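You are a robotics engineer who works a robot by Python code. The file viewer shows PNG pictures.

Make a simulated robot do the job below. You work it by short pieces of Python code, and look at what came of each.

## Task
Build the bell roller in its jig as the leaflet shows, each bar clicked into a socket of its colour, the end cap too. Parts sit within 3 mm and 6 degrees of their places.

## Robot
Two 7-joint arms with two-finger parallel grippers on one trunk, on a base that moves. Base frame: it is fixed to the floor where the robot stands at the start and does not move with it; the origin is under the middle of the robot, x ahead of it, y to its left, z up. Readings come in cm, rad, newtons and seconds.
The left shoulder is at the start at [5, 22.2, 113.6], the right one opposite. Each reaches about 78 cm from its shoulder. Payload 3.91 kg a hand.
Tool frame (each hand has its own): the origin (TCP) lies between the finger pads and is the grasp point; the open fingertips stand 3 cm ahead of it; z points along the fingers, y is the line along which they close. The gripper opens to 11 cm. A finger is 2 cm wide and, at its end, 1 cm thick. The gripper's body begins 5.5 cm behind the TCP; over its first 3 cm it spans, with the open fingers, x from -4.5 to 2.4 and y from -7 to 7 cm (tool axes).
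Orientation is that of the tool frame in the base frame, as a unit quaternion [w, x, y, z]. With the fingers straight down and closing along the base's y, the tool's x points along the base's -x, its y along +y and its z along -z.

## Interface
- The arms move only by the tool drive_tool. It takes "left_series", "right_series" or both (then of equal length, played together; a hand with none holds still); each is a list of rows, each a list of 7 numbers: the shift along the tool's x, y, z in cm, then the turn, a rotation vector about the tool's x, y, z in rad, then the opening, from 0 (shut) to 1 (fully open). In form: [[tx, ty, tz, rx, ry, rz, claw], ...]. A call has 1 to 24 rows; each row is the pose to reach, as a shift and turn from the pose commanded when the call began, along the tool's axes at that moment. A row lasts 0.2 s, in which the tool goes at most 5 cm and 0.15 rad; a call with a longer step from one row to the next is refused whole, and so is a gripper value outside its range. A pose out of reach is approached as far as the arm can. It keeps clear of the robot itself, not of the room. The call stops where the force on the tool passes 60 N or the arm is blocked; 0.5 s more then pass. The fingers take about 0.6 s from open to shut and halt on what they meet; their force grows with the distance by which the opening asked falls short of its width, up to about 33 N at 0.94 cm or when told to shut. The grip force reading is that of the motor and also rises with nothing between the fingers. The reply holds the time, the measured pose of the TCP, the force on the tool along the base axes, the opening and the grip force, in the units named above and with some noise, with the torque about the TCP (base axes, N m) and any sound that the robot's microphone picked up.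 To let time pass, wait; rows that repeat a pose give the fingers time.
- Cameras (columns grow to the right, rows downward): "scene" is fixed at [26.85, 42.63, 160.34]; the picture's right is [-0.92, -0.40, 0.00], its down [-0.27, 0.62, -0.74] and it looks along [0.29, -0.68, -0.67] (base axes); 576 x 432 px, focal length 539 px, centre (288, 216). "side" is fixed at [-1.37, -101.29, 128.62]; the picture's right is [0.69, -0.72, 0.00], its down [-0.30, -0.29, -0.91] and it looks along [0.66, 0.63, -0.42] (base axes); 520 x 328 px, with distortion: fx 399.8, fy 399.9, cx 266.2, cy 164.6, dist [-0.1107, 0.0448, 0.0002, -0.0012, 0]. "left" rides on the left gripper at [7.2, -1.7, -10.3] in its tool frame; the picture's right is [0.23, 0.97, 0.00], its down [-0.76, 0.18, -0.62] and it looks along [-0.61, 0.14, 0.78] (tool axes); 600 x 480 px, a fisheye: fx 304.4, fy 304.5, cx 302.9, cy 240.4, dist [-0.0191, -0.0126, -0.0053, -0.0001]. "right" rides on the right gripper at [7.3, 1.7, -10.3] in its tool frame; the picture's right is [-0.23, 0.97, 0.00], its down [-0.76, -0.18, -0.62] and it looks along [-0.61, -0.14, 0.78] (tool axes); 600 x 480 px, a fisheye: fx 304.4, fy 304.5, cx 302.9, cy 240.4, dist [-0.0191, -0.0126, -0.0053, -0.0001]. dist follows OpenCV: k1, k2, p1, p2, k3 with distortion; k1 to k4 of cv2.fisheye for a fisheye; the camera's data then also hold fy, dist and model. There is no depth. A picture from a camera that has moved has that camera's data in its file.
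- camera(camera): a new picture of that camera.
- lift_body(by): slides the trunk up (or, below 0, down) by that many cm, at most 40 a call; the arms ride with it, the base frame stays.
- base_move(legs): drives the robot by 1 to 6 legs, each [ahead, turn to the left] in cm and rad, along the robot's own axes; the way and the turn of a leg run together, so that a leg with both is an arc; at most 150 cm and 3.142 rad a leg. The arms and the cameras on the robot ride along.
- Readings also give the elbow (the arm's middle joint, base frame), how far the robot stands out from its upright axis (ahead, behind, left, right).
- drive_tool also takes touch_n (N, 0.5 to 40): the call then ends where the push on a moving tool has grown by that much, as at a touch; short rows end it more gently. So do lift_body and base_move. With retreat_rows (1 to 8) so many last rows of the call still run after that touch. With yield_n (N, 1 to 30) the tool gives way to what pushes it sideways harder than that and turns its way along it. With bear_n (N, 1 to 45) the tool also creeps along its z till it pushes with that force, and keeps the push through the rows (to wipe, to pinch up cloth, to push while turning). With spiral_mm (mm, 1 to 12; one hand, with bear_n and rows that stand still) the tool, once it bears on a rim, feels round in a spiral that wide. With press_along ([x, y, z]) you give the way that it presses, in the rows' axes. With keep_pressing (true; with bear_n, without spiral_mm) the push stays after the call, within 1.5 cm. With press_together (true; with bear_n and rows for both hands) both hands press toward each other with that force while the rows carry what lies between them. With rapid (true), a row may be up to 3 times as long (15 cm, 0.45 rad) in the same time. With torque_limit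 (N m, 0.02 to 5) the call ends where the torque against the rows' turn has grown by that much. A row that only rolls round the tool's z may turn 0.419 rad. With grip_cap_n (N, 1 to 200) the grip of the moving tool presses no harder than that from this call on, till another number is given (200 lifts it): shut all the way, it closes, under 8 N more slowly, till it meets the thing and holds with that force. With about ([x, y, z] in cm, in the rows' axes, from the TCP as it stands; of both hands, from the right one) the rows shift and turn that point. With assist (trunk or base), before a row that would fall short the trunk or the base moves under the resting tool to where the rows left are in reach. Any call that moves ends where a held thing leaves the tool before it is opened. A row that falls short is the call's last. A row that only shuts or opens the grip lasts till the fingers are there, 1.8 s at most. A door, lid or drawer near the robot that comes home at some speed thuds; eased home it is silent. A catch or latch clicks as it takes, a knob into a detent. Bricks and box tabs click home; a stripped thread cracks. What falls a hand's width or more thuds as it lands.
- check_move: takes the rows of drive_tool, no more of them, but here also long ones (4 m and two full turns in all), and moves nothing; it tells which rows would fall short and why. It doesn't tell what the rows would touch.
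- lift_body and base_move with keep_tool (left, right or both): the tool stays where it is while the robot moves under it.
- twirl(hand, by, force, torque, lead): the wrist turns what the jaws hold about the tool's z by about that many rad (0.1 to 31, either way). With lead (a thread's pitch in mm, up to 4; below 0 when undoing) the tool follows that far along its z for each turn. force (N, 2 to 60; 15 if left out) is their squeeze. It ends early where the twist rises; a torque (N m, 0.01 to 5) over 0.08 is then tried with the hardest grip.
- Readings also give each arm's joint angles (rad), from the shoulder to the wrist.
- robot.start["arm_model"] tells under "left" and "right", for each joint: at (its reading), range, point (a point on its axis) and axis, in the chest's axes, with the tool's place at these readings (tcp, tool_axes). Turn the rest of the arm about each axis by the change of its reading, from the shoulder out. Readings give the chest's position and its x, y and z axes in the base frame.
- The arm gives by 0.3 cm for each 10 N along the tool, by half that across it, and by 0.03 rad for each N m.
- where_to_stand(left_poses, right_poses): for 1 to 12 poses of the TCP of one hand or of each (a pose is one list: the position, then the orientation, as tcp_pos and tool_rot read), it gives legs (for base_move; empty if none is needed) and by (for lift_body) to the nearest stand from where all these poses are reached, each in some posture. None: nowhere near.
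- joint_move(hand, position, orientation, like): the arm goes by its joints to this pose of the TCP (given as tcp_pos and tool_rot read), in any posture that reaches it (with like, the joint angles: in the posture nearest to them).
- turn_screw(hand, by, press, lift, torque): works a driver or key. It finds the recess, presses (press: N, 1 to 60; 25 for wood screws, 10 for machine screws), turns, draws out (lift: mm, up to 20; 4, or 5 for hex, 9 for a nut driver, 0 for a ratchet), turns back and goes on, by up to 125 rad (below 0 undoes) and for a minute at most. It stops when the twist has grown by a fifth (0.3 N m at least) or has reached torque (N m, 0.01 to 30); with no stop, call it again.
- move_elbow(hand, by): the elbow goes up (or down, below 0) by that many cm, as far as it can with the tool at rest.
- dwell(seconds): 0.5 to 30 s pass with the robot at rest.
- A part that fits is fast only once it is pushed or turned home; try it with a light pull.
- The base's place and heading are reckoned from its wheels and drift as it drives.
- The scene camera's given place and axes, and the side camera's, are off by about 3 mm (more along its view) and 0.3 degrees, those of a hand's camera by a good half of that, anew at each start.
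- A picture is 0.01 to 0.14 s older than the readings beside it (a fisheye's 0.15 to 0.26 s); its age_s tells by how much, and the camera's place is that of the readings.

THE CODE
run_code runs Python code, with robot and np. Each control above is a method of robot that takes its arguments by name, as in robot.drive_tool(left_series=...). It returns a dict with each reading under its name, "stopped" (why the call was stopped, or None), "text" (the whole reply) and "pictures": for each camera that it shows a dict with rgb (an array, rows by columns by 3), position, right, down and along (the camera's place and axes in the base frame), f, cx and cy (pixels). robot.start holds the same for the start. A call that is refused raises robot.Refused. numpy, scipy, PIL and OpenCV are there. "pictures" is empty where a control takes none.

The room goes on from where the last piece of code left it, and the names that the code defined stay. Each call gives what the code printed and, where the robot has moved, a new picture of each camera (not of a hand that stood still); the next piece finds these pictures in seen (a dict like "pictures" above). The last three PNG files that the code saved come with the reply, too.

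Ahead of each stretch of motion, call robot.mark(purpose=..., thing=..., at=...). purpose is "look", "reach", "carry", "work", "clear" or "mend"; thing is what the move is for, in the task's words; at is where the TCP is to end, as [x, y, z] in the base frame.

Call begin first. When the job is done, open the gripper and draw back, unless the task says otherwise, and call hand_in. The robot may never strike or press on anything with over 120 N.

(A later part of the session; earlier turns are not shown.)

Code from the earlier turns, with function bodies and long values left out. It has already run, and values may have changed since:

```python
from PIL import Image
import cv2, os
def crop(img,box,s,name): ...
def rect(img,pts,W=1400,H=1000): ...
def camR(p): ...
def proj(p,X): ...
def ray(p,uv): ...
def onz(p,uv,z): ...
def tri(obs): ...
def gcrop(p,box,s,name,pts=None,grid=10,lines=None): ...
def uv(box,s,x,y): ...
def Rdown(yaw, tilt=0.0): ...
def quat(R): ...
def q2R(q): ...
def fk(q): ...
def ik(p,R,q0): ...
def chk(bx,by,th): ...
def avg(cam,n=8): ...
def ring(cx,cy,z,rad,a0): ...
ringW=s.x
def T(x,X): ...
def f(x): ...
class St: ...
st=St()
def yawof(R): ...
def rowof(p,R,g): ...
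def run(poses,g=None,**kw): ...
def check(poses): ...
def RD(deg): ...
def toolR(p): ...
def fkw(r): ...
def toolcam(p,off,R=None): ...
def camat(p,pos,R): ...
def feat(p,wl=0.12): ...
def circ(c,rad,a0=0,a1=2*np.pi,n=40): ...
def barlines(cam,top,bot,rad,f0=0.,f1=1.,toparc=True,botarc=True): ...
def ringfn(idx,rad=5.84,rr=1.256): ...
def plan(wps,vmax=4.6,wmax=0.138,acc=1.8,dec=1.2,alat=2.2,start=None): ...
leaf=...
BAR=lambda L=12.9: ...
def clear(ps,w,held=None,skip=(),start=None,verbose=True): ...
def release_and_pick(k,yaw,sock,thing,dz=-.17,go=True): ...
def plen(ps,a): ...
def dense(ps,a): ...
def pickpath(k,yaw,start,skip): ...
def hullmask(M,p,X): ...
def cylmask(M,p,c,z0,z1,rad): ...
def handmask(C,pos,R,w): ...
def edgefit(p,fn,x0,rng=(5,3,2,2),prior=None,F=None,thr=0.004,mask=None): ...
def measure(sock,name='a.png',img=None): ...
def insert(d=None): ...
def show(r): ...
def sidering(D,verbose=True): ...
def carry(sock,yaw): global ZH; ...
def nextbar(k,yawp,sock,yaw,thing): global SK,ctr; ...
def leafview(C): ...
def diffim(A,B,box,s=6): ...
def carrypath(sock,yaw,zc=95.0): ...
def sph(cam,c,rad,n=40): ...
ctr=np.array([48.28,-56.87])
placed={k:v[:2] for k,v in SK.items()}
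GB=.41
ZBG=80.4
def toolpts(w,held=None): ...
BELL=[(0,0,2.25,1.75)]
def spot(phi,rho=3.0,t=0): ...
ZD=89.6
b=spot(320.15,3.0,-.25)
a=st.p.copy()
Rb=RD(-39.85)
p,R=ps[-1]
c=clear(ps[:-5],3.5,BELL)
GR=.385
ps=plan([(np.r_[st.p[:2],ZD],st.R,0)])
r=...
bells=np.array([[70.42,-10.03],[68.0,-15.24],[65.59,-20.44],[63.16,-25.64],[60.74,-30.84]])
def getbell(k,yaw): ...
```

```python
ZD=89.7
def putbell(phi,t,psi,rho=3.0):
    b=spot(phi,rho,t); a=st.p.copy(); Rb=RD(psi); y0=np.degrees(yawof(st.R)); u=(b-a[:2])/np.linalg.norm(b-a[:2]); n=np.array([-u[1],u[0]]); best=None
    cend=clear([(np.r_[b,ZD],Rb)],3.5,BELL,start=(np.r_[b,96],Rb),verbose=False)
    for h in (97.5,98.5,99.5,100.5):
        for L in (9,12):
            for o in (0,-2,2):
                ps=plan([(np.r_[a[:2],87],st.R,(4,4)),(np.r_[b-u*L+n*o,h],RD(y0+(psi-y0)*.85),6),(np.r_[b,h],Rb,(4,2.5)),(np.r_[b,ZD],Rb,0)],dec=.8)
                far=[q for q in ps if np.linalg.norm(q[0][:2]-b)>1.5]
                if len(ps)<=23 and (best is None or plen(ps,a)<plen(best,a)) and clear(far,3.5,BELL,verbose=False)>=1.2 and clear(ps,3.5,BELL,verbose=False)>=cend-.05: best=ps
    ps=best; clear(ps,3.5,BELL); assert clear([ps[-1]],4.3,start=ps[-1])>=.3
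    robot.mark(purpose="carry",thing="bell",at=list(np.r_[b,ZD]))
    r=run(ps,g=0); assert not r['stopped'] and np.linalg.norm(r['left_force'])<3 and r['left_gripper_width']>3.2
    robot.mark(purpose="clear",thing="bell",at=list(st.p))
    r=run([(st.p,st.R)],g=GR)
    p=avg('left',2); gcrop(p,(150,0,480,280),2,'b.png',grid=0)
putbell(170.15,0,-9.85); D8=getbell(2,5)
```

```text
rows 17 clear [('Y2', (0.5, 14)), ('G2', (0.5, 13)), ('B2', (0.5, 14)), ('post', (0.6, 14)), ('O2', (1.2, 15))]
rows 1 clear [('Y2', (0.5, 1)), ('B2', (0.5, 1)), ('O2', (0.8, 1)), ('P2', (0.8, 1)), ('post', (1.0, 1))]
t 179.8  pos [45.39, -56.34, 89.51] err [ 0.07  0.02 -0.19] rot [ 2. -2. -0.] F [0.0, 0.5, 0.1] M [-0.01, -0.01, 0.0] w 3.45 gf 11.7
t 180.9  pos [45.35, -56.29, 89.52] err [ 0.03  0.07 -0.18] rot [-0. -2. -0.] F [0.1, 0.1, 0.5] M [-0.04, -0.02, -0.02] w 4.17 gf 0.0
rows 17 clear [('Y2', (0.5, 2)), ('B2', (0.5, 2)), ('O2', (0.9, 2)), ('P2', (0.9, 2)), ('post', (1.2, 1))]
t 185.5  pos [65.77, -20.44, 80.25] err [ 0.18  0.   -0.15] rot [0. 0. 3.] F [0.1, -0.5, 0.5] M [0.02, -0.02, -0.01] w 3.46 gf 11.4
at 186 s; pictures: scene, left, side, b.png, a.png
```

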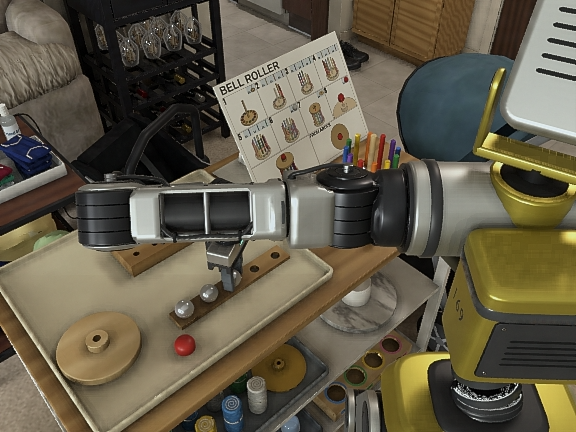

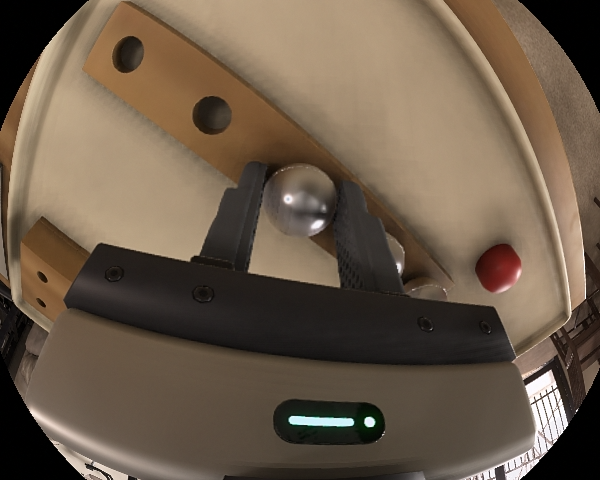

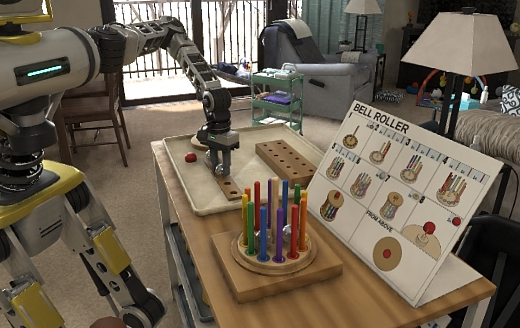

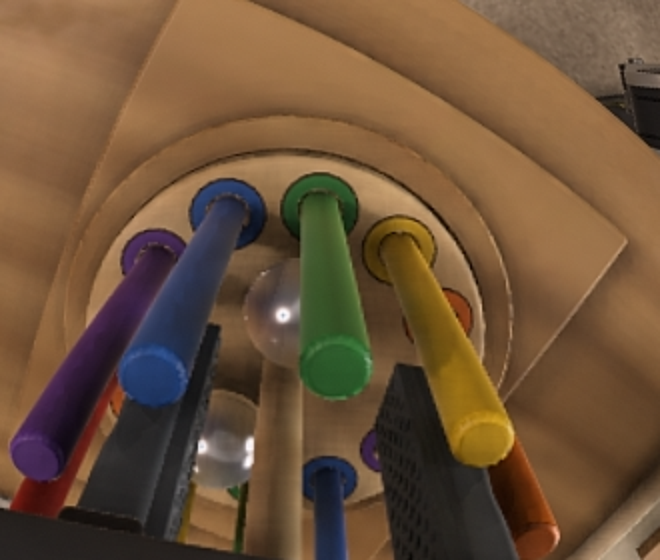

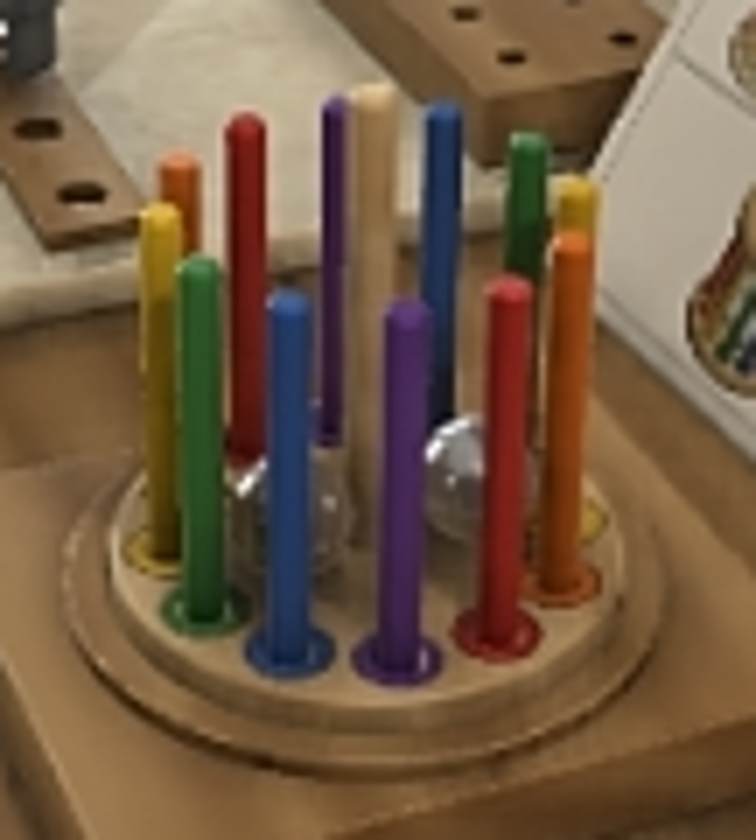

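```python
putbell(20.15,.35,20.15); D8=getbell(1,35)
```

```text
rows 17 clear [('P1', (0.5, 17)), ('B1', (0.5, 14)), ('G1', (0.5, 17)), ('post', (0.6, 14)), ('R2', (0.9, 17))]
rows 1 clear [('G1', (0.5, 1)), ('P1', (0.5, 1)), ('R2', (0.5, 1)), ('post', (1.0, 1)), ('Y1', (1.2, 1))]
t 189.3  pos [50.95, -55.44, 89.55] err [-0.03  0.07 -0.15] rot [ 2. -2. -4.] F [0.0, -0.5, -0.9] M [0.01, 0.0, 0.01] w 3.46 gf 11.3
t 189.9  pos [50.97, -55.44, 89.54] err [-0.01  0.07 -0.16] rot [ 2. -2. -4.] F [-0.6, 0.0, -0.5] M [0.03, -0.02, 0.01] w 4.28 gf 0.1
rows 17 clear [('G1', (0.5, 3)), ('P1', (0.5, 3)), ('R2', (0.5, 1)), ('Y1', (1.2, 1)), ('post', (1.2, 1))]
t 194.6  pos [68.07, -15.17, 80.24] err [ 0.07  0.07 -0.16] rot [-3.  1. -2.] F [0.4, 0.9, 0.1] M [0.02, 0.02, 0.01] w 3.49 gf 11.6
at 195 s; pictures: scene, left, side, b.png, a.png
```

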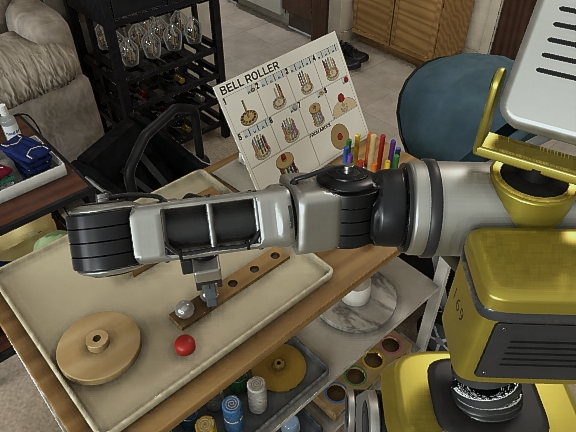

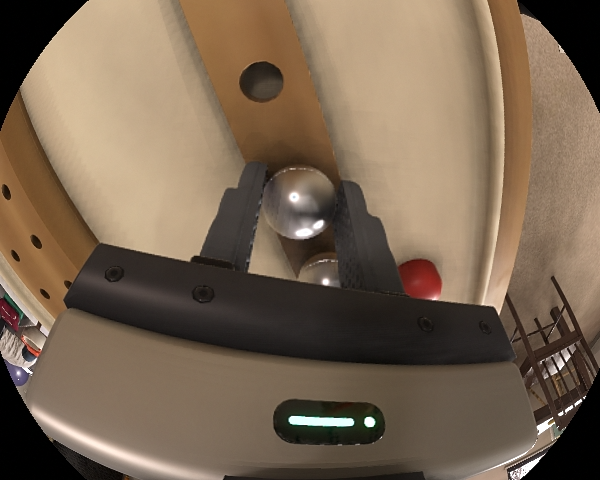

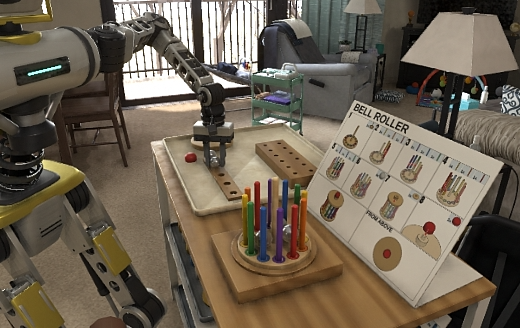

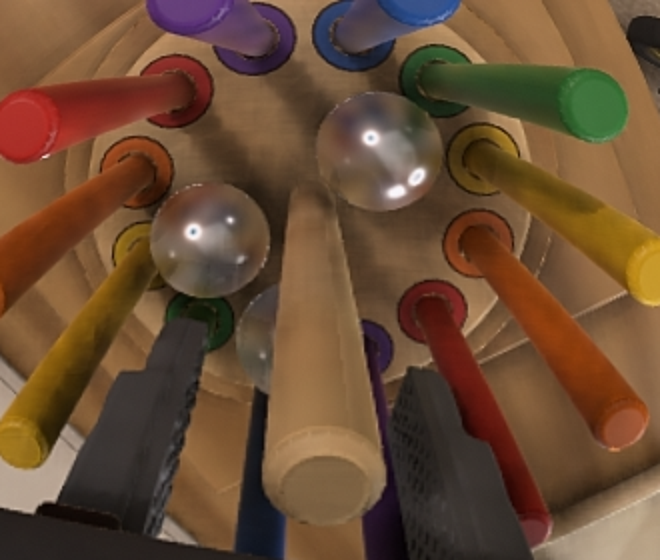

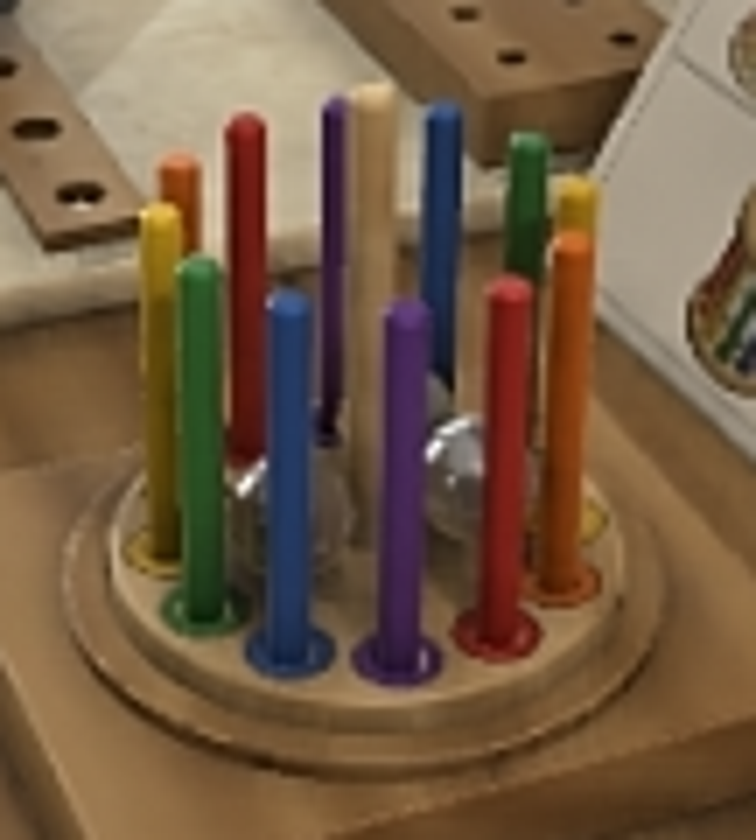

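```python
putbell(230.15,.45,50.15); D8=getbell(0,75)
```

```text
rows 21 clear [('B2', (0.5, 19)), ('R1', (0.5, 21)), ('post', (0.6, 16)), ('P2', (0.6, 21)), ('O1', (0.8, 21))]
rows 1 clear [('O1', (0.4, 1)), ('R1', (0.5, 1)), ('B2', (0.5, 1)), ('post', (1.0, 1)), ('G2', (1.3, 1))]
t 199.2  pos [46.68, -59.39, 89.66] err [-0.02  0.07 -0.04] rot [6. 1. 3.] F [-0.2, -0.4, -0.2] M [0.02, -0.02, -0.01] w 3.49 gf 11.8
t 199.7  pos [46.72, -59.37, 89.64] err [ 0.02  0.09 -0.06] rot [6. 1. 3.] F [0.8, 0.4, 0.9] M [-0.01, -0.01, -0.03] w 4.27 gf 0.1
rows 20 clear [('O1', (0.4, 1)), ('R1', (0.5, 1)), ('B2', (0.5, 1)), ('post', (1.2, 5)), ('G2', (1.3, 1))]
t 205.2  pos [70.46, -9.96, 80.3] err [ 0.04  0.07 -0.1 ] rot [-4.  2. -2.] F [0.1, -0.3, 0.5] M [0.03, 0.0, -0.04] w 3.47 gf 11.7
at 205 s; pictures: scene, left, side, b.png, a.png
```

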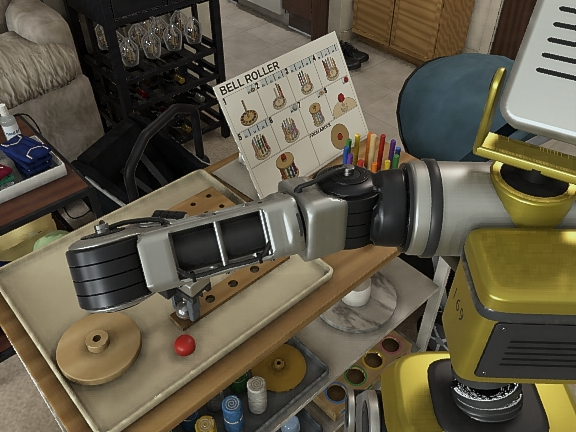

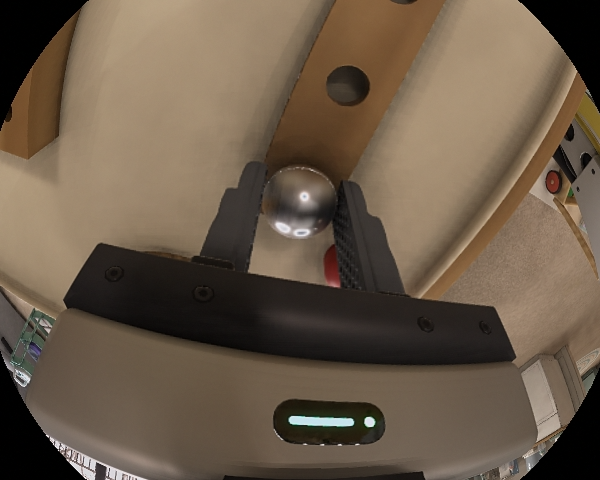

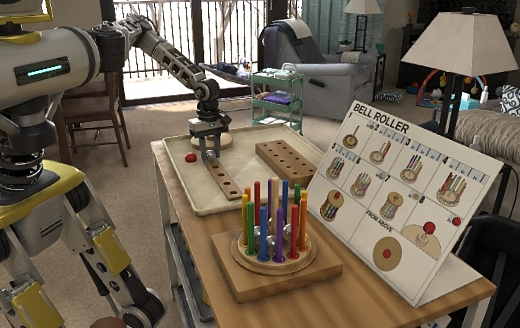

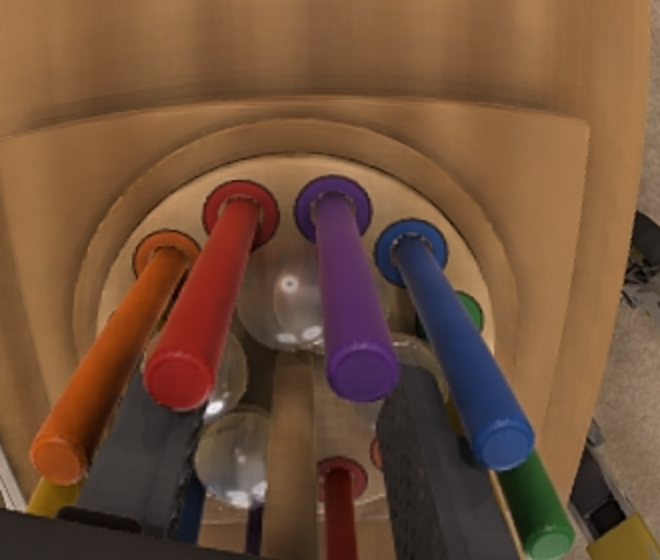

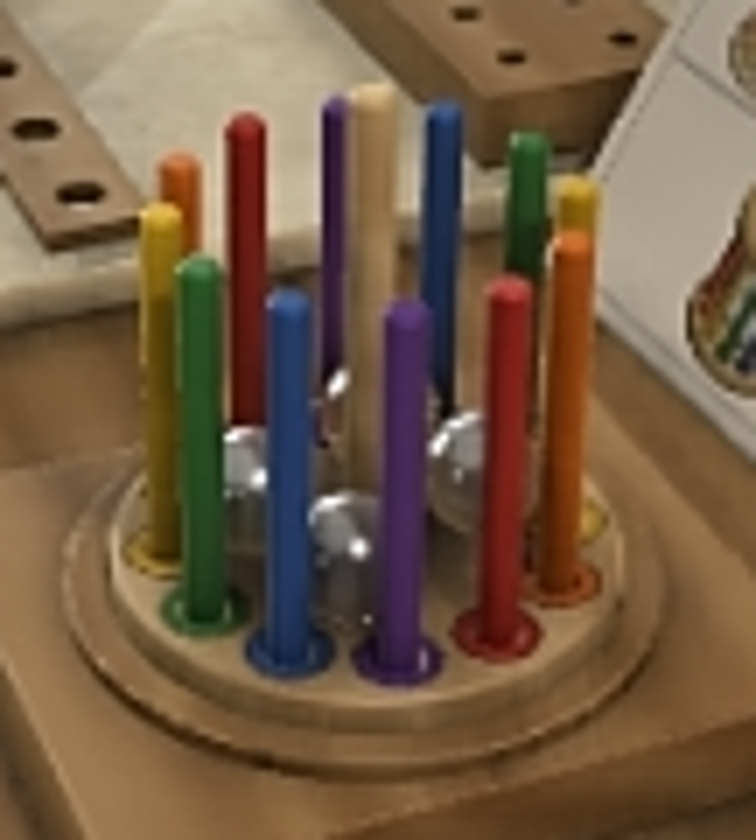

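```python
D9=avg('side',12); cW=np.array([49.03,-55.58]); bx=(222,165,330,285)
M=np.zeros(D9['rgb'].shape[:2],np.uint8); RWd=ring(*cW,79.94,5.84,ringW[4]-.005)
LL=[]
for nm,c in (('A',(480,472)),('B',(368,420)),('C',(262,487)),('D',(358,558))):
    X=onz(D9,uv(bx,7,*c),81.7); d=X[:2]-cW; print(nm,d,np.linalg.norm(d),np.degrees(np.arctan2(d[1],d[0]))%360); LL.append(proj(D9,sph(D9['position'],X,1.75)))
gcrop(D9,(240,205,310,265),12,'a.png',lines=LL,grid=0); gcrop(D9,(240,205,310,265),12,'b.png',grid=0)
```

```text
A [ 2.68 -1.99] 3.3402222685247693 323.4449090918578
B [2.46 2.27] 3.347000189683464 42.77441719981008
C [-2.27  2.12] 3.1078845573817913 136.92826990018006
D [-2.89 -2.26] 3.6708264321049002 218.025654435367
at 205 s; pictures: a.png, b.png
```

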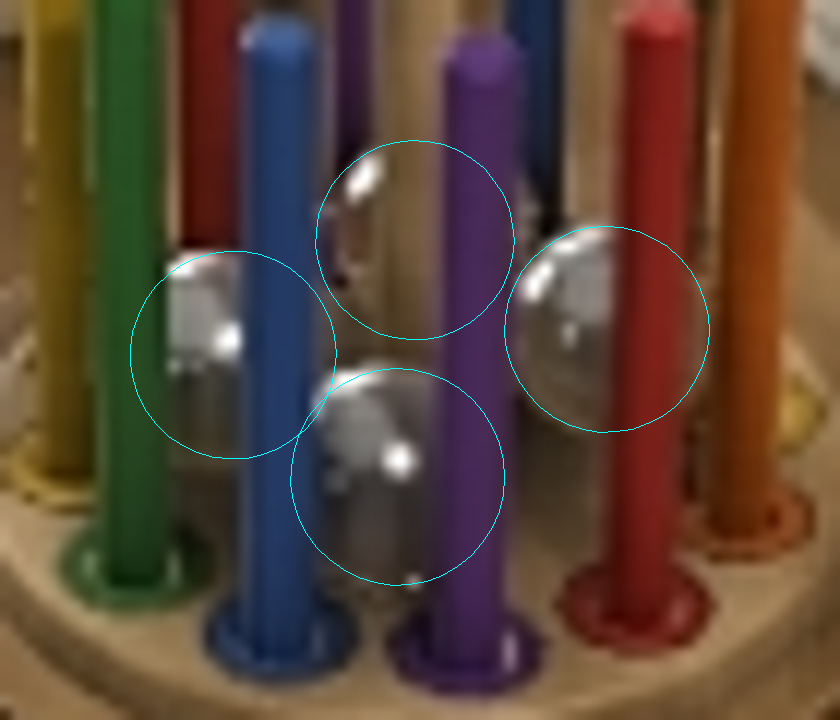

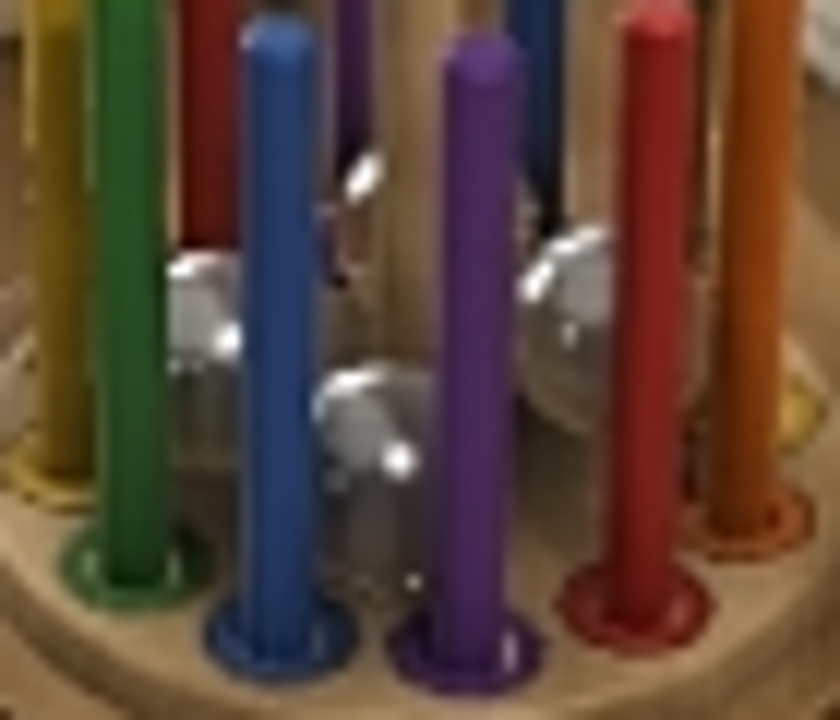

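```python
putbell(260.15,.45,80.15)
D10=avg('side',8); gcrop(D10,(240,205,310,265),10,'a.png',grid=0)
```

```text
rows 22 clear [('O1', (0.5, 22)), ('P2', (0.5, 20)), ('post', (0.6, 18)), ('R1', (0.6, 22)), ('Y1', (0.8, 22))]
rows 1 clear [('Y1', (0.4, 1)), ('O1', (0.5, 1)), ('P2', (0.5, 1)), ('post', (1.0, 1)), ('B2', (1.3, 1))]
t 209.9  pos [48.33, -59.88, 89.52] err [ 0.12  0.02 -0.18] rot [ 1. -2.  3.] F [0.1, 0.7, -0.6] M [-0.01, 0.01, 0.01] w 3.47 gf 11.5
t 210.8  pos [48.31, -59.88, 89.53] err [ 0.1   0.02 -0.17] rot [ 1. -2.  3.] F [0.4, 0.0, -0.1] M [0.0, -0.02, 0.0] w 4.18 gf 0.1
at 211 s; pictures: scene, left, side, b.png, a.png
```

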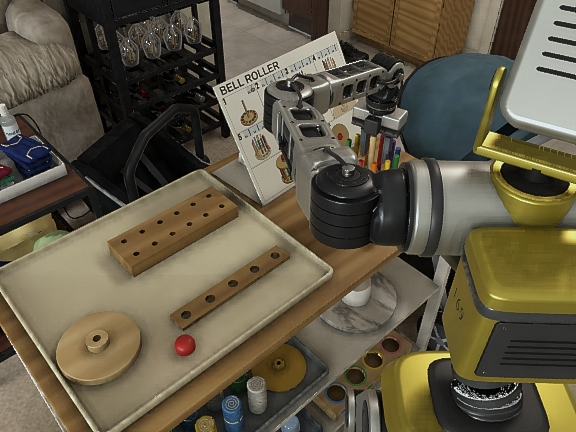

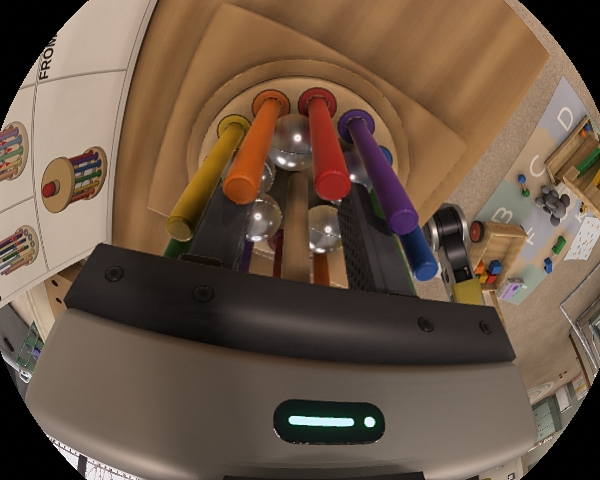

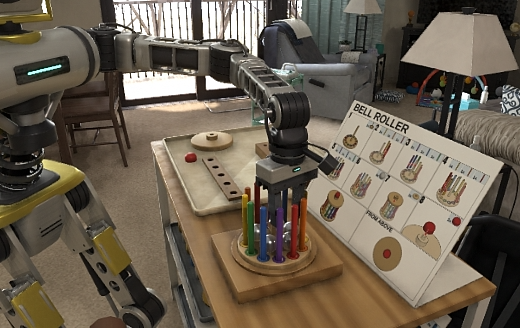

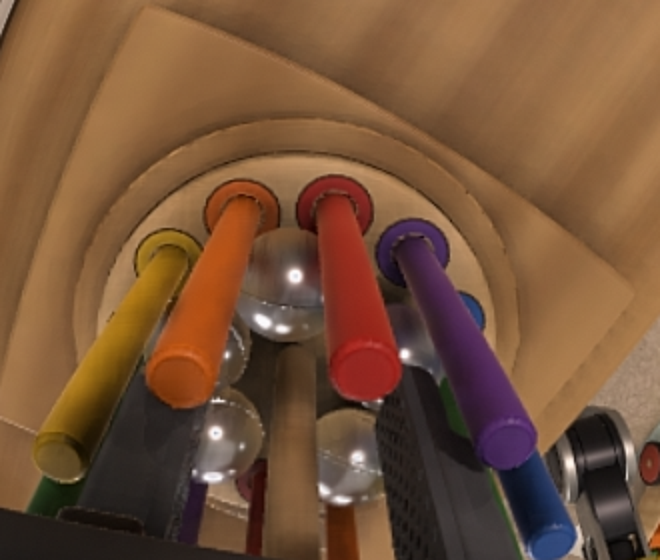

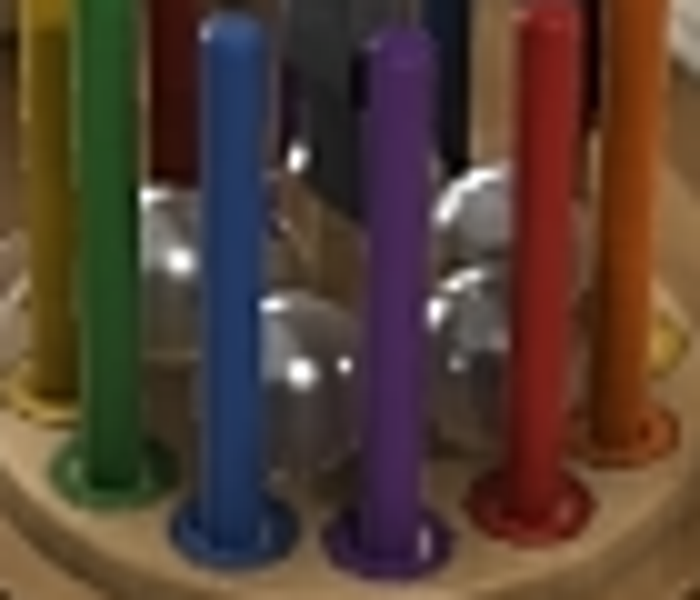

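```python
X=onz(D10,uv((240,205,310,265),10,500,355),81.7); d=X[:2]-cW; print(d,np.linalg.norm(d),np.degrees(np.arctan2(d[1],d[0]))%360)
S9=avg('scene',12); D9=avg('side',12)
def wl(cam,x):
    cx,cy,zb,zt,zh,Rw,Rh,rh=x; a=np.arctan2(cy-cam[1],cx-cam[0])
    return [circ([cx,cy,zt],Rw,a-1.5,a+1.5,40),circ([cx,cy,zt],Rw,a+np.pi-1.2,a+np.pi+1.2,30),circ([cx,cy,zb],Rw,a+np.pi-1.2,a+np.pi+1.2,30),circ([cx,cy,zh],Rh,n=30),circ([cx,cy,zt],Rh,a+np.pi-1.2,a+np.pi+1.2,14),circ([cx,cy,zh],rh,n=14)]
x0=np.array([81.0,4.05,75.7,77.4,79.25,7.2,1.95,.68])
for nm,C,box,s in (('a.png',S9,(45,300,205,395),7),('b.png',D9,(178,122,240,170),16)):
    x,i=edgefit(C,lambda x:wl(C['position'],x),x0,F=feat(C,.5),rng=(2,1.5,1.5),prior=np.array([1,1,30,1,1,1,1,1])); print(x,i['med'])
    gcrop(C,box,s,nm,lines=i['lines'],grid=0)
gcrop(D9,(178,122,240,170),16,'c.png',grid=0)
```

```text
[ 0.45 -3.75] 3.774868423932541 276.88702383510156
[81.13  3.9  75.7  77.04 78.68  7.51  1.96  0.7 ] 0.24
[81.58  4.44 75.7  77.47 78.99  7.56  1.76  1.64] 0.13
at 211 s; pictures: a.png, b.png, c.png
```

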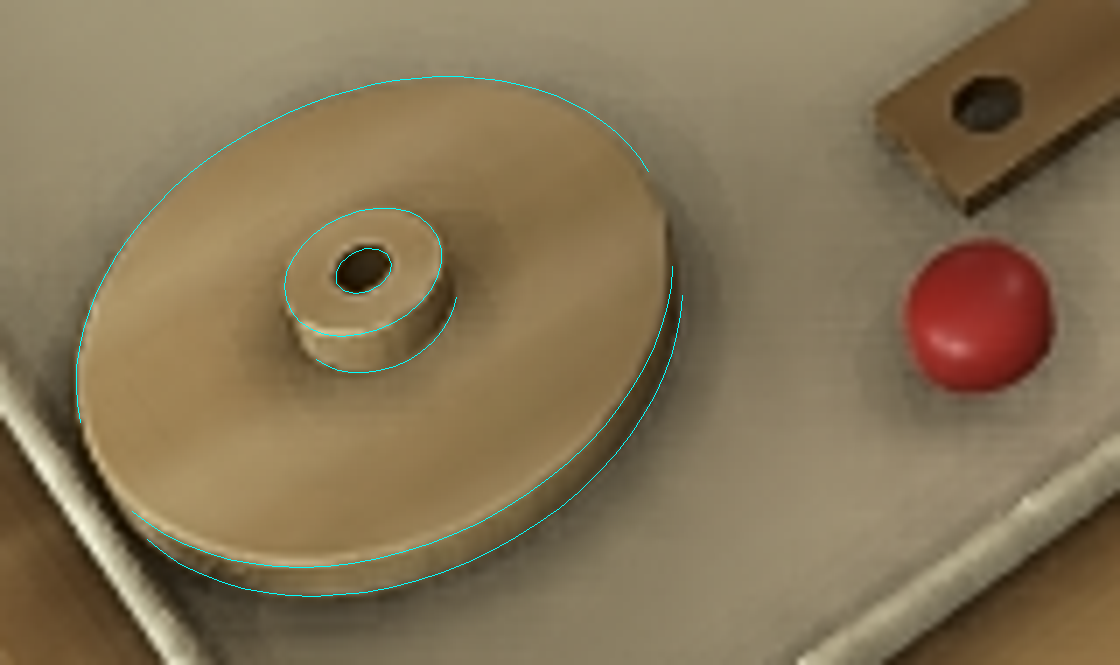

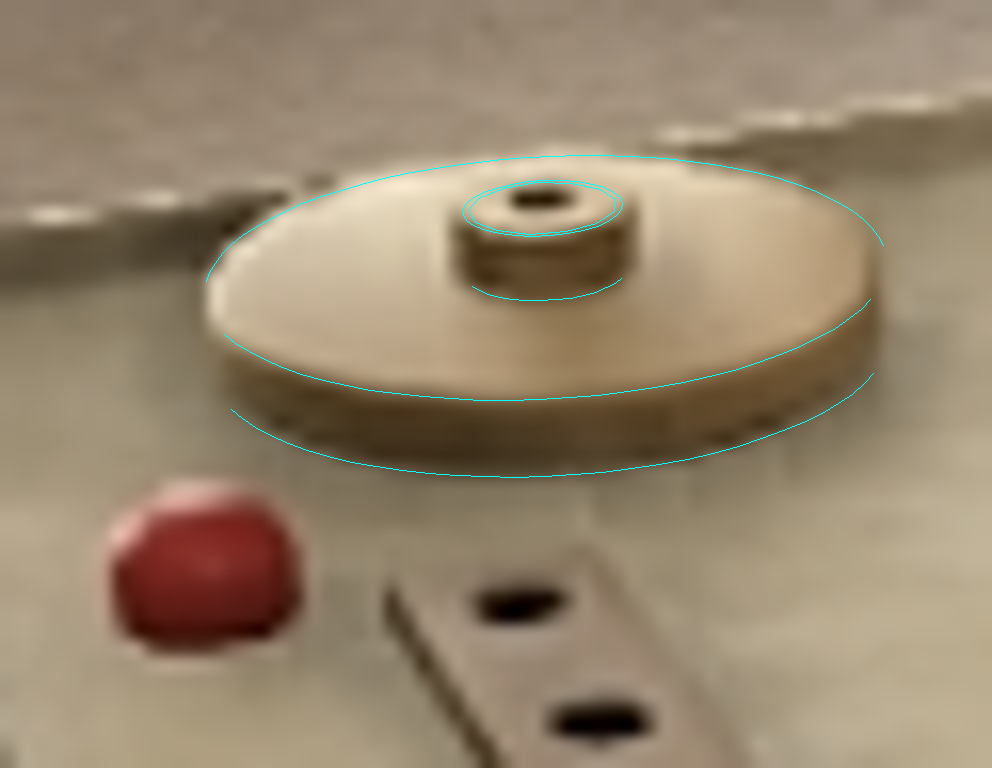

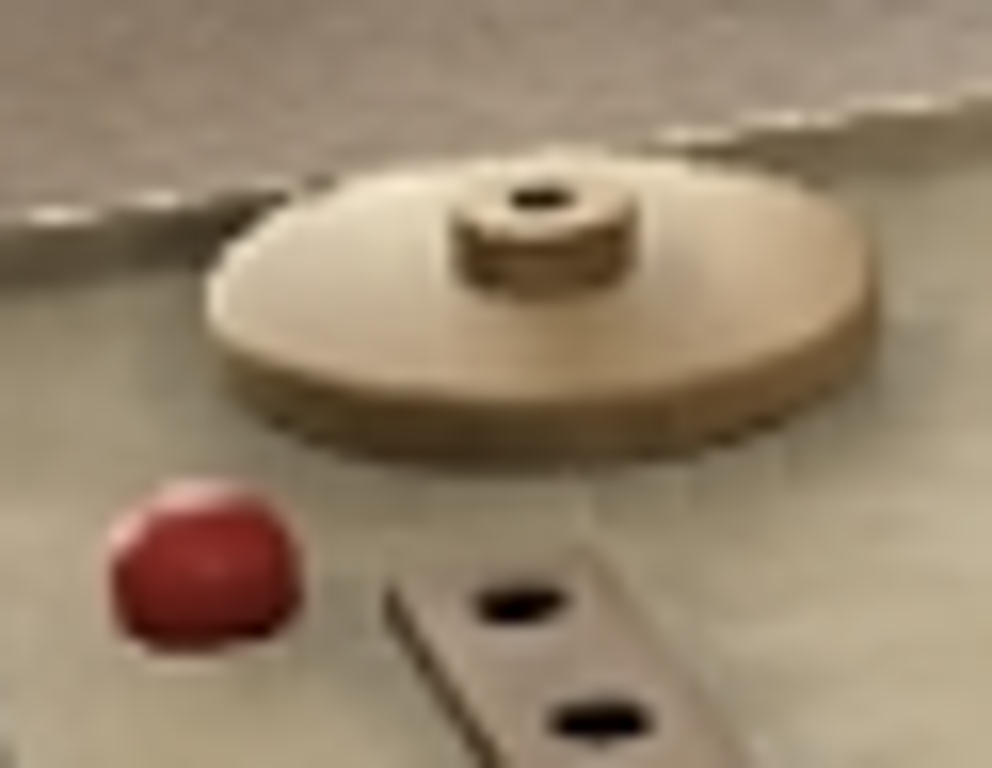

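```python
gx,gy=np.meshgrid(np.linspace(.5,1,900),np.linspace(.38,.72,440)); W_,H_=900,440
X=(leaf[0][None,None]*((1-gx)*(1-gy))[...,None]+leaf[1]*(gx*(1-gy))[...,None]+leaf[2]*(gx*gy)[...,None]+leaf[3]*((1-gx)*gy)[...,None]).reshape(-1,3)
print([v[0] for v in st.views])
ims=[leafview(st.views[i][1]) for i in (0,3)]+[leafview([v for v in st.views if v[0]=='O2'][0][1])]
Image.fromarray(np.concatenate(ims,0)).save('a.png')
```

```text
['O1', 'Y1', 'Y1', 'Y1', 'G1', 'B1', 'P1', 'R2', 'O2', 'Y2', 'G2', 'B2', 'P2']
at 211 s; pictures: a.png
```

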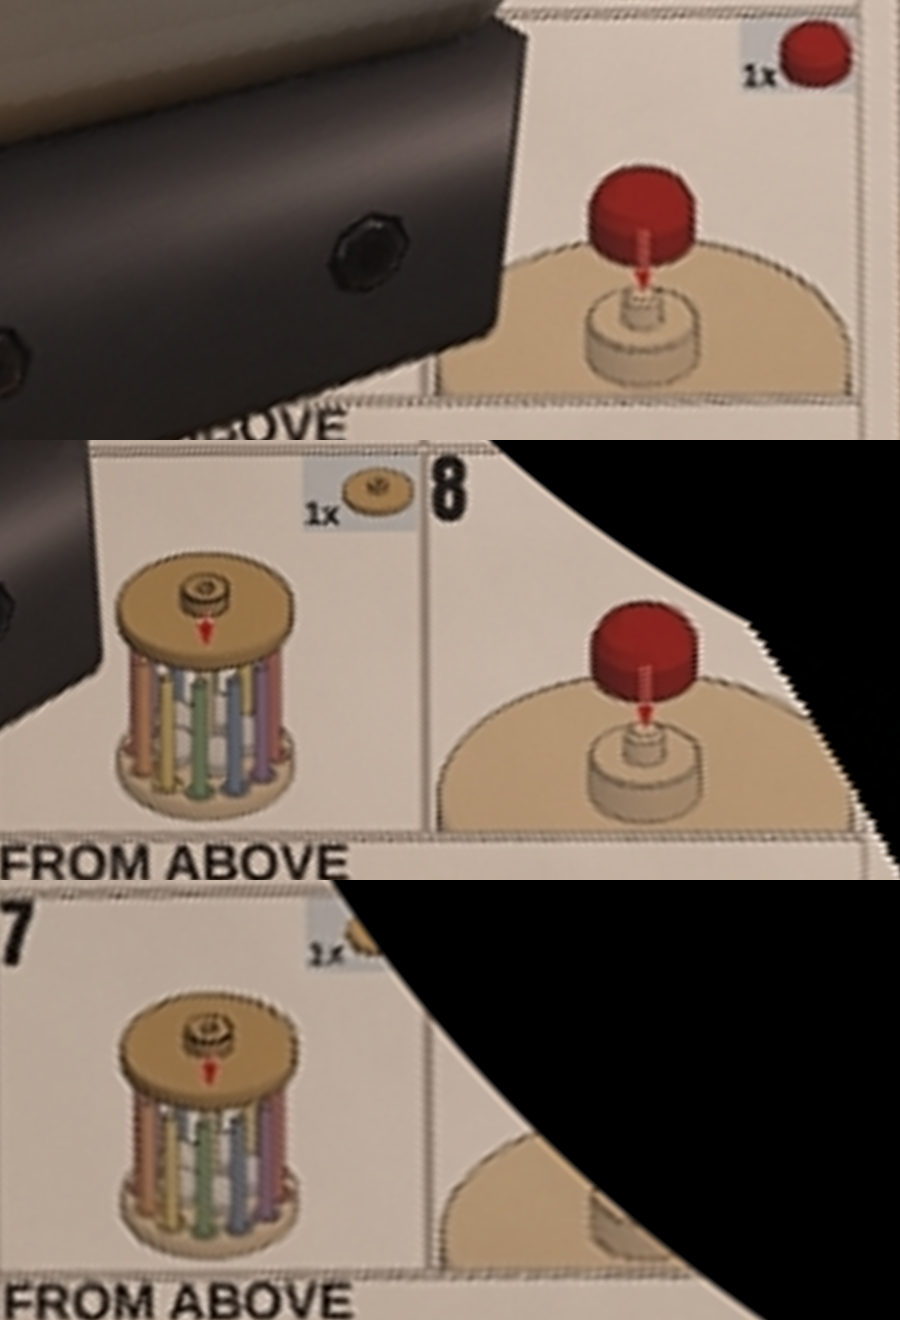

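```python
hub=np.array([81.05,2.33]); a=st.p.copy(); u=(hub-a[:2])/np.linalg.norm(hub-a[:2]); GW=.47
ps=plan([(np.r_[a[:2],99.5],st.R,(3.2,3)),(np.r_[a[:2]+u*13,99.5],RD(74),5),(np.r_[hub,88.5],RD(55),(7,3.5)),(np.r_[hub,84.2],RD(55),0)],vmax=4.9,acc=2,dec=1.3)
p,R=ps[-1]; ps=ps+[(p-[0,0,.4],R),(p-[0,0,.6],R)]
c=clear(ps,GR*11); far=[q for q in ps if np.linalg.norm(q[0][:2]-a[:2])>1.2]; c2=clear(far[1:],GR*11,start=far[0]); check(ps)
gs=[GR if np.linalg.norm(q[0][:2]-a[:2])<15 else GW for q in ps]
if c>=.3 and c2>1.1 and len(ps)<=24:
    robot.mark(purpose="reach",thing="top wheel",at=list(np.r_[hub,80.7])); st.thing='top wheel'
    r=run(ps,g=gs); print(r['left_joint angles'],r['left_elbow'],r['chest position'])
```

```text
rows 24 clear [('Y1', (0.4, 1)), ('O1', (0.5, 1)), ('P2', (0.5, 1)), ('post', (1.2, 1)), ('B2', (1.3, 1))]
rows 19 clear [('post', (2.3, 1)), ('R2', (5.1, 2)), ('G1', (5.2, 1)), ('B1', (5.2, 1)), ('P1', (5.2, 2))]
every row is in reach
t 216.0  pos [81.09, 2.42, 83.48] err [ 0.04  0.09 -0.12] rot [-1.  2.  0.] F [0.4, -0.2, 0.5] M [-0.04, 0.02, -0.03] w 5.22 gf 0.0
[1.59, 2.255, -1.969, 1.613, -1.599, 1.189, -1.604] [57.9, 15.34, 113.23] [18.52, -12.56, 114.37]
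at 216 s; pictures: scene, left, side
```

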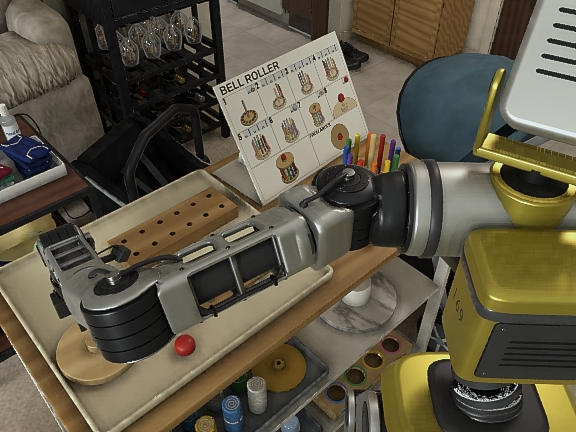

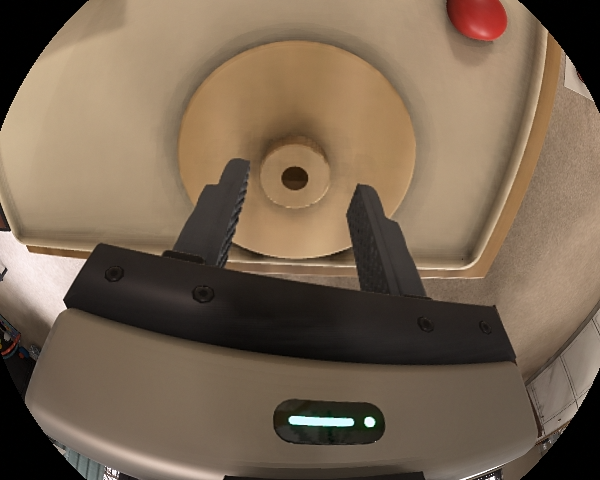

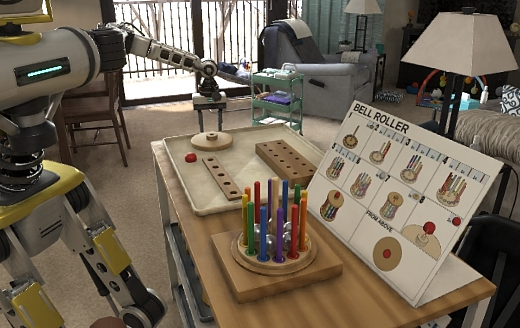

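```python
Cw=camat(avg('left',6),st.p,st.R); M=cv2.dilate(handmask(Cw,st.p,st.R,5.4),np.ones((5,5),np.uint8))
c=onz(Cw,(294.5,178),78.85); print(c)
def wl2(x):
    cx,cy,zt,zh,Rh,rh=x; a=np.arctan2(cy-Cw['position'][1],cx-Cw['position'][0])
    return [circ([cx,cy,zt],7.5,n=90),circ([cx,cy,zh],Rh,a-2,a+2,40),circ([cx,cy,zt],Rh,a+np.pi-1.0,a+np.pi+1.0,14),circ([cx,cy,zh],rh,n=30)]
x,i=edgefit(Cw,wl2,[c[0],c[1],77.2,78.85,1.96,.7],F=feat(Cw,.5),mask=M,rng=(5,3,2,2),thr=.002); print(x,i['n'],i['med']); wx=x
gcrop(Cw,(170,30,430,270),4,'a.png',lines=i['lines'],grid=0)
```

```text
[81.42  2.42 78.85]
[81.44  2.47 76.99 78.76  1.96  0.73] 154 0.27
at 216 s; pictures: a.png
```

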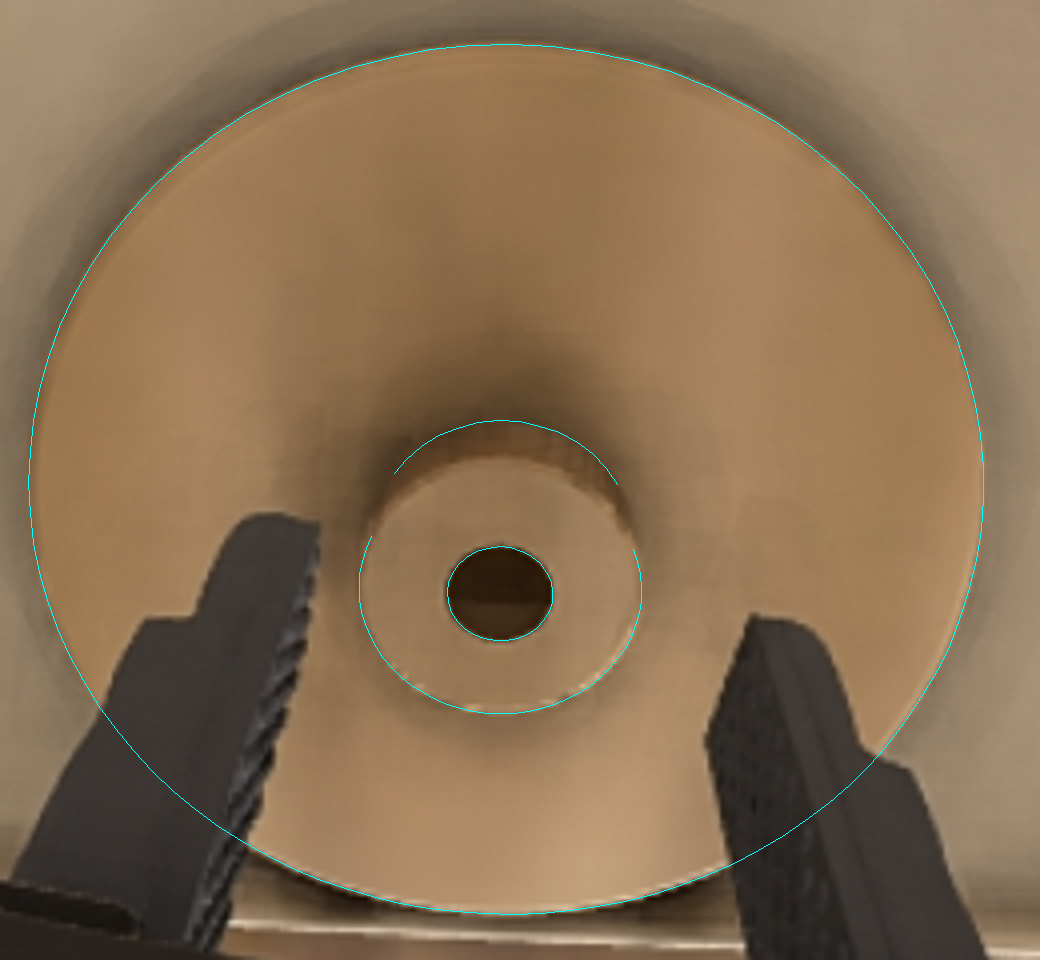

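```python
tg=np.array([81.42,2.45,80.45])
ps=plan([(tg+[0,0,1.8],st.R,1),(tg,st.R,0)])
r=run(ps+[ps[-1]],g=[GW]*len(ps)+[0],grip_cap_n=200)
Cw=camat(avg('left',6),st.p,st.R); M=cv2.dilate(handmask(Cw,st.p,st.R,4.0),np.ones((5,5),np.uint8)); M[262:,:]=1
x,i=edgefit(Cw,wl2,wx,F=feat(Cw,.5),mask=M,rng=(5,3,2,2),thr=.002,prior=np.array([0,0,0,0,10,10])); print(x,i['n'],i['med'],st.R.T@(np.r_[x[:2],x[3]]-st.p)); wx2=x
gcrop(Cw,(150,40,450,290),3,'a.png',lines=i['lines'],grid=0)
```

```text
t 217.4  pos [81.58, 2.53, 80.39] err [ 0.16  0.08 -0.06] rot [-1.  2.  0.] F [-0.7, 1.2, 2.8] M [-0.02, 0.09, -0.01] w 3.9 gf 33.3
[81.42  2.47 77.13 78.93  1.95  0.73] 123 0.22 [-0.02  0.01  1.52]
at 217 s; pictures: scene, left, side, a.png
```

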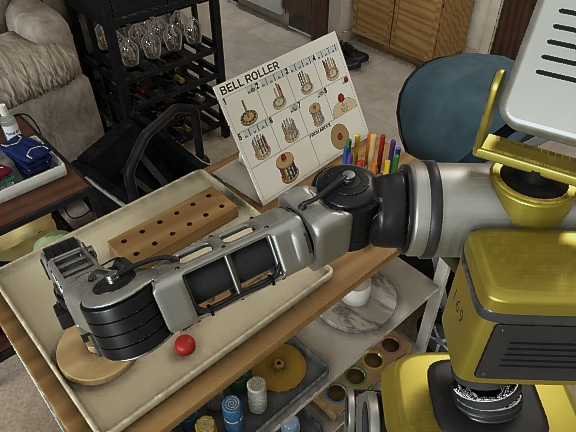

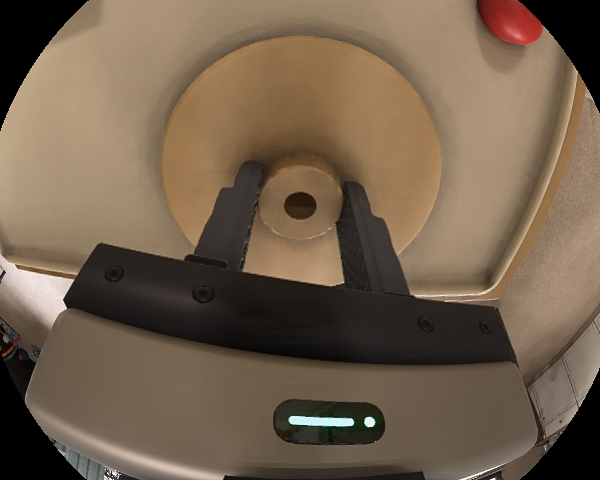

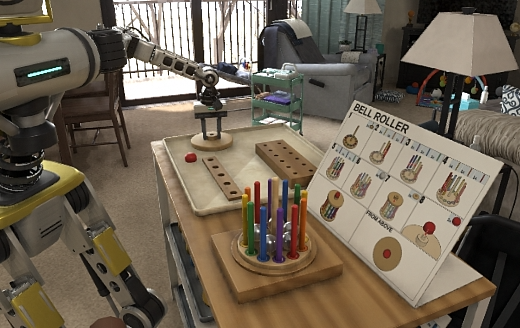

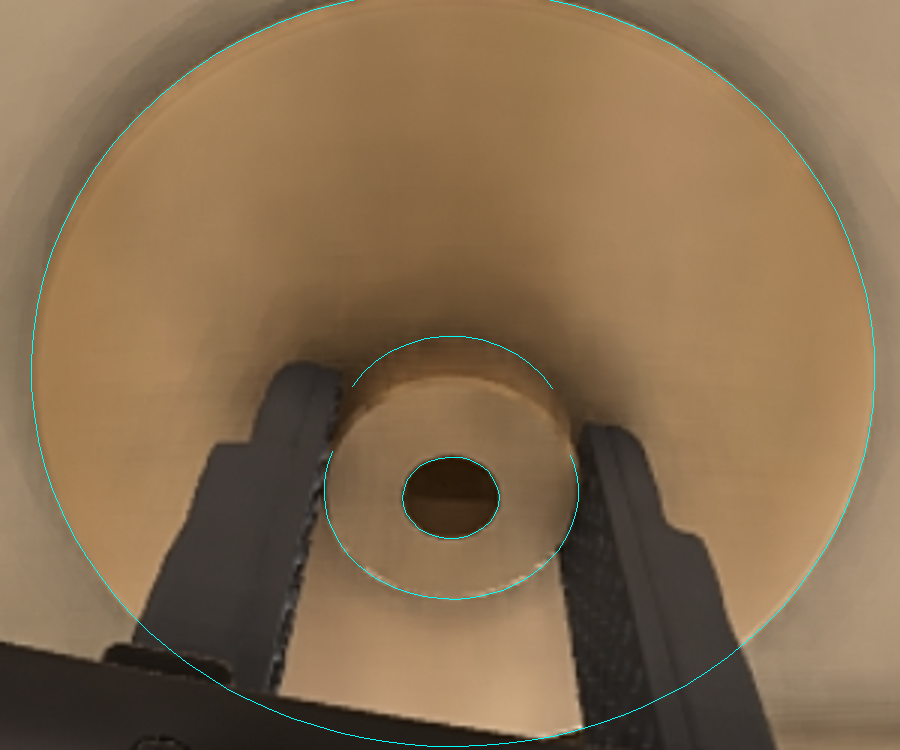

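```python
a=st.p.copy(); b=np.array([48.35,-56.89]); u=(b-a[:2])/np.linalg.norm(b-a[:2])
WH=[(7.5*np.cos(t)*f,7.5*np.sin(t)*f,4.9,0) for t in np.linspace(0,2*np.pi,40) for f in (1,.85,.7,.55,.4,.25,.1)]
ps=plan([(np.r_[a[:2],88],st.R,(4.5,5)),(np.r_[b-u*16,102],RD(52),8),(np.r_[b,102],RD(50),(4,1)),(np.r_[b,100.7],RD(50),0)],vmax=4.7)
p,R=ps[-1]; ps=ps+[(p-[0,0,.3],R),(p-[0,0,.45],R)]
print(np.array([p for p,_ in ps]).round(1).tolist()); c=clear(ps,3.9,WH); check(ps)
if c>.9 and len(ps)<=24:
    robot.mark(purpose="carry",thing="top wheel",at=list(np.r_[b,95]))
    r=run(ps,g=0)
```

```text
[[81.4, 2.4, 81.4], [81.4, 2.4, 84.0], [80.8, 1.4, 87.2], [79.3, -1.4, 89.2], [77.1, -5.4, 90.4], [74.9, -9.3, 91.6], [72.7, -13.3, 92.9], [70.5, -17.2, 94.1], [68.2, -21.2, 95.3], [66.0, -25.1, 96.5], [63.8, -29.1, 97.7], [61.6, -33.1, 99.0], [59.4, -37.0, 100.2], [57.2, -41.0, 101.1], [54.9, -45.1, 101.8], [52.6, -49.2, 102.0], [50.6, -52.8, 102.0], [49.2, -55.4, 101.9], [48.4, -56.8, 101.3], [48.4, -56.9, 100.7], [48.4, -56.9, 100.4], [48.4, -56.9, 100.2]]
rows 22 clear [('post', (1.2, 22)), ('R2', (4.0, 22)), ('O2', (4.0, 22)), ('G1', (4.0, 22)), ('Y2', (4.0, 22))]
every row is in reach
t 222.1  pos [48.38, -56.9, 100.21] err [ 0.03 -0.01 -0.04] rot [ 4. -0.  1.] F [-0.5, 0.5, -2.6] M [0.0, 0.02, 0.0] w 3.9 gf 33.5
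at 222 s; pictures: scene, left, side
```

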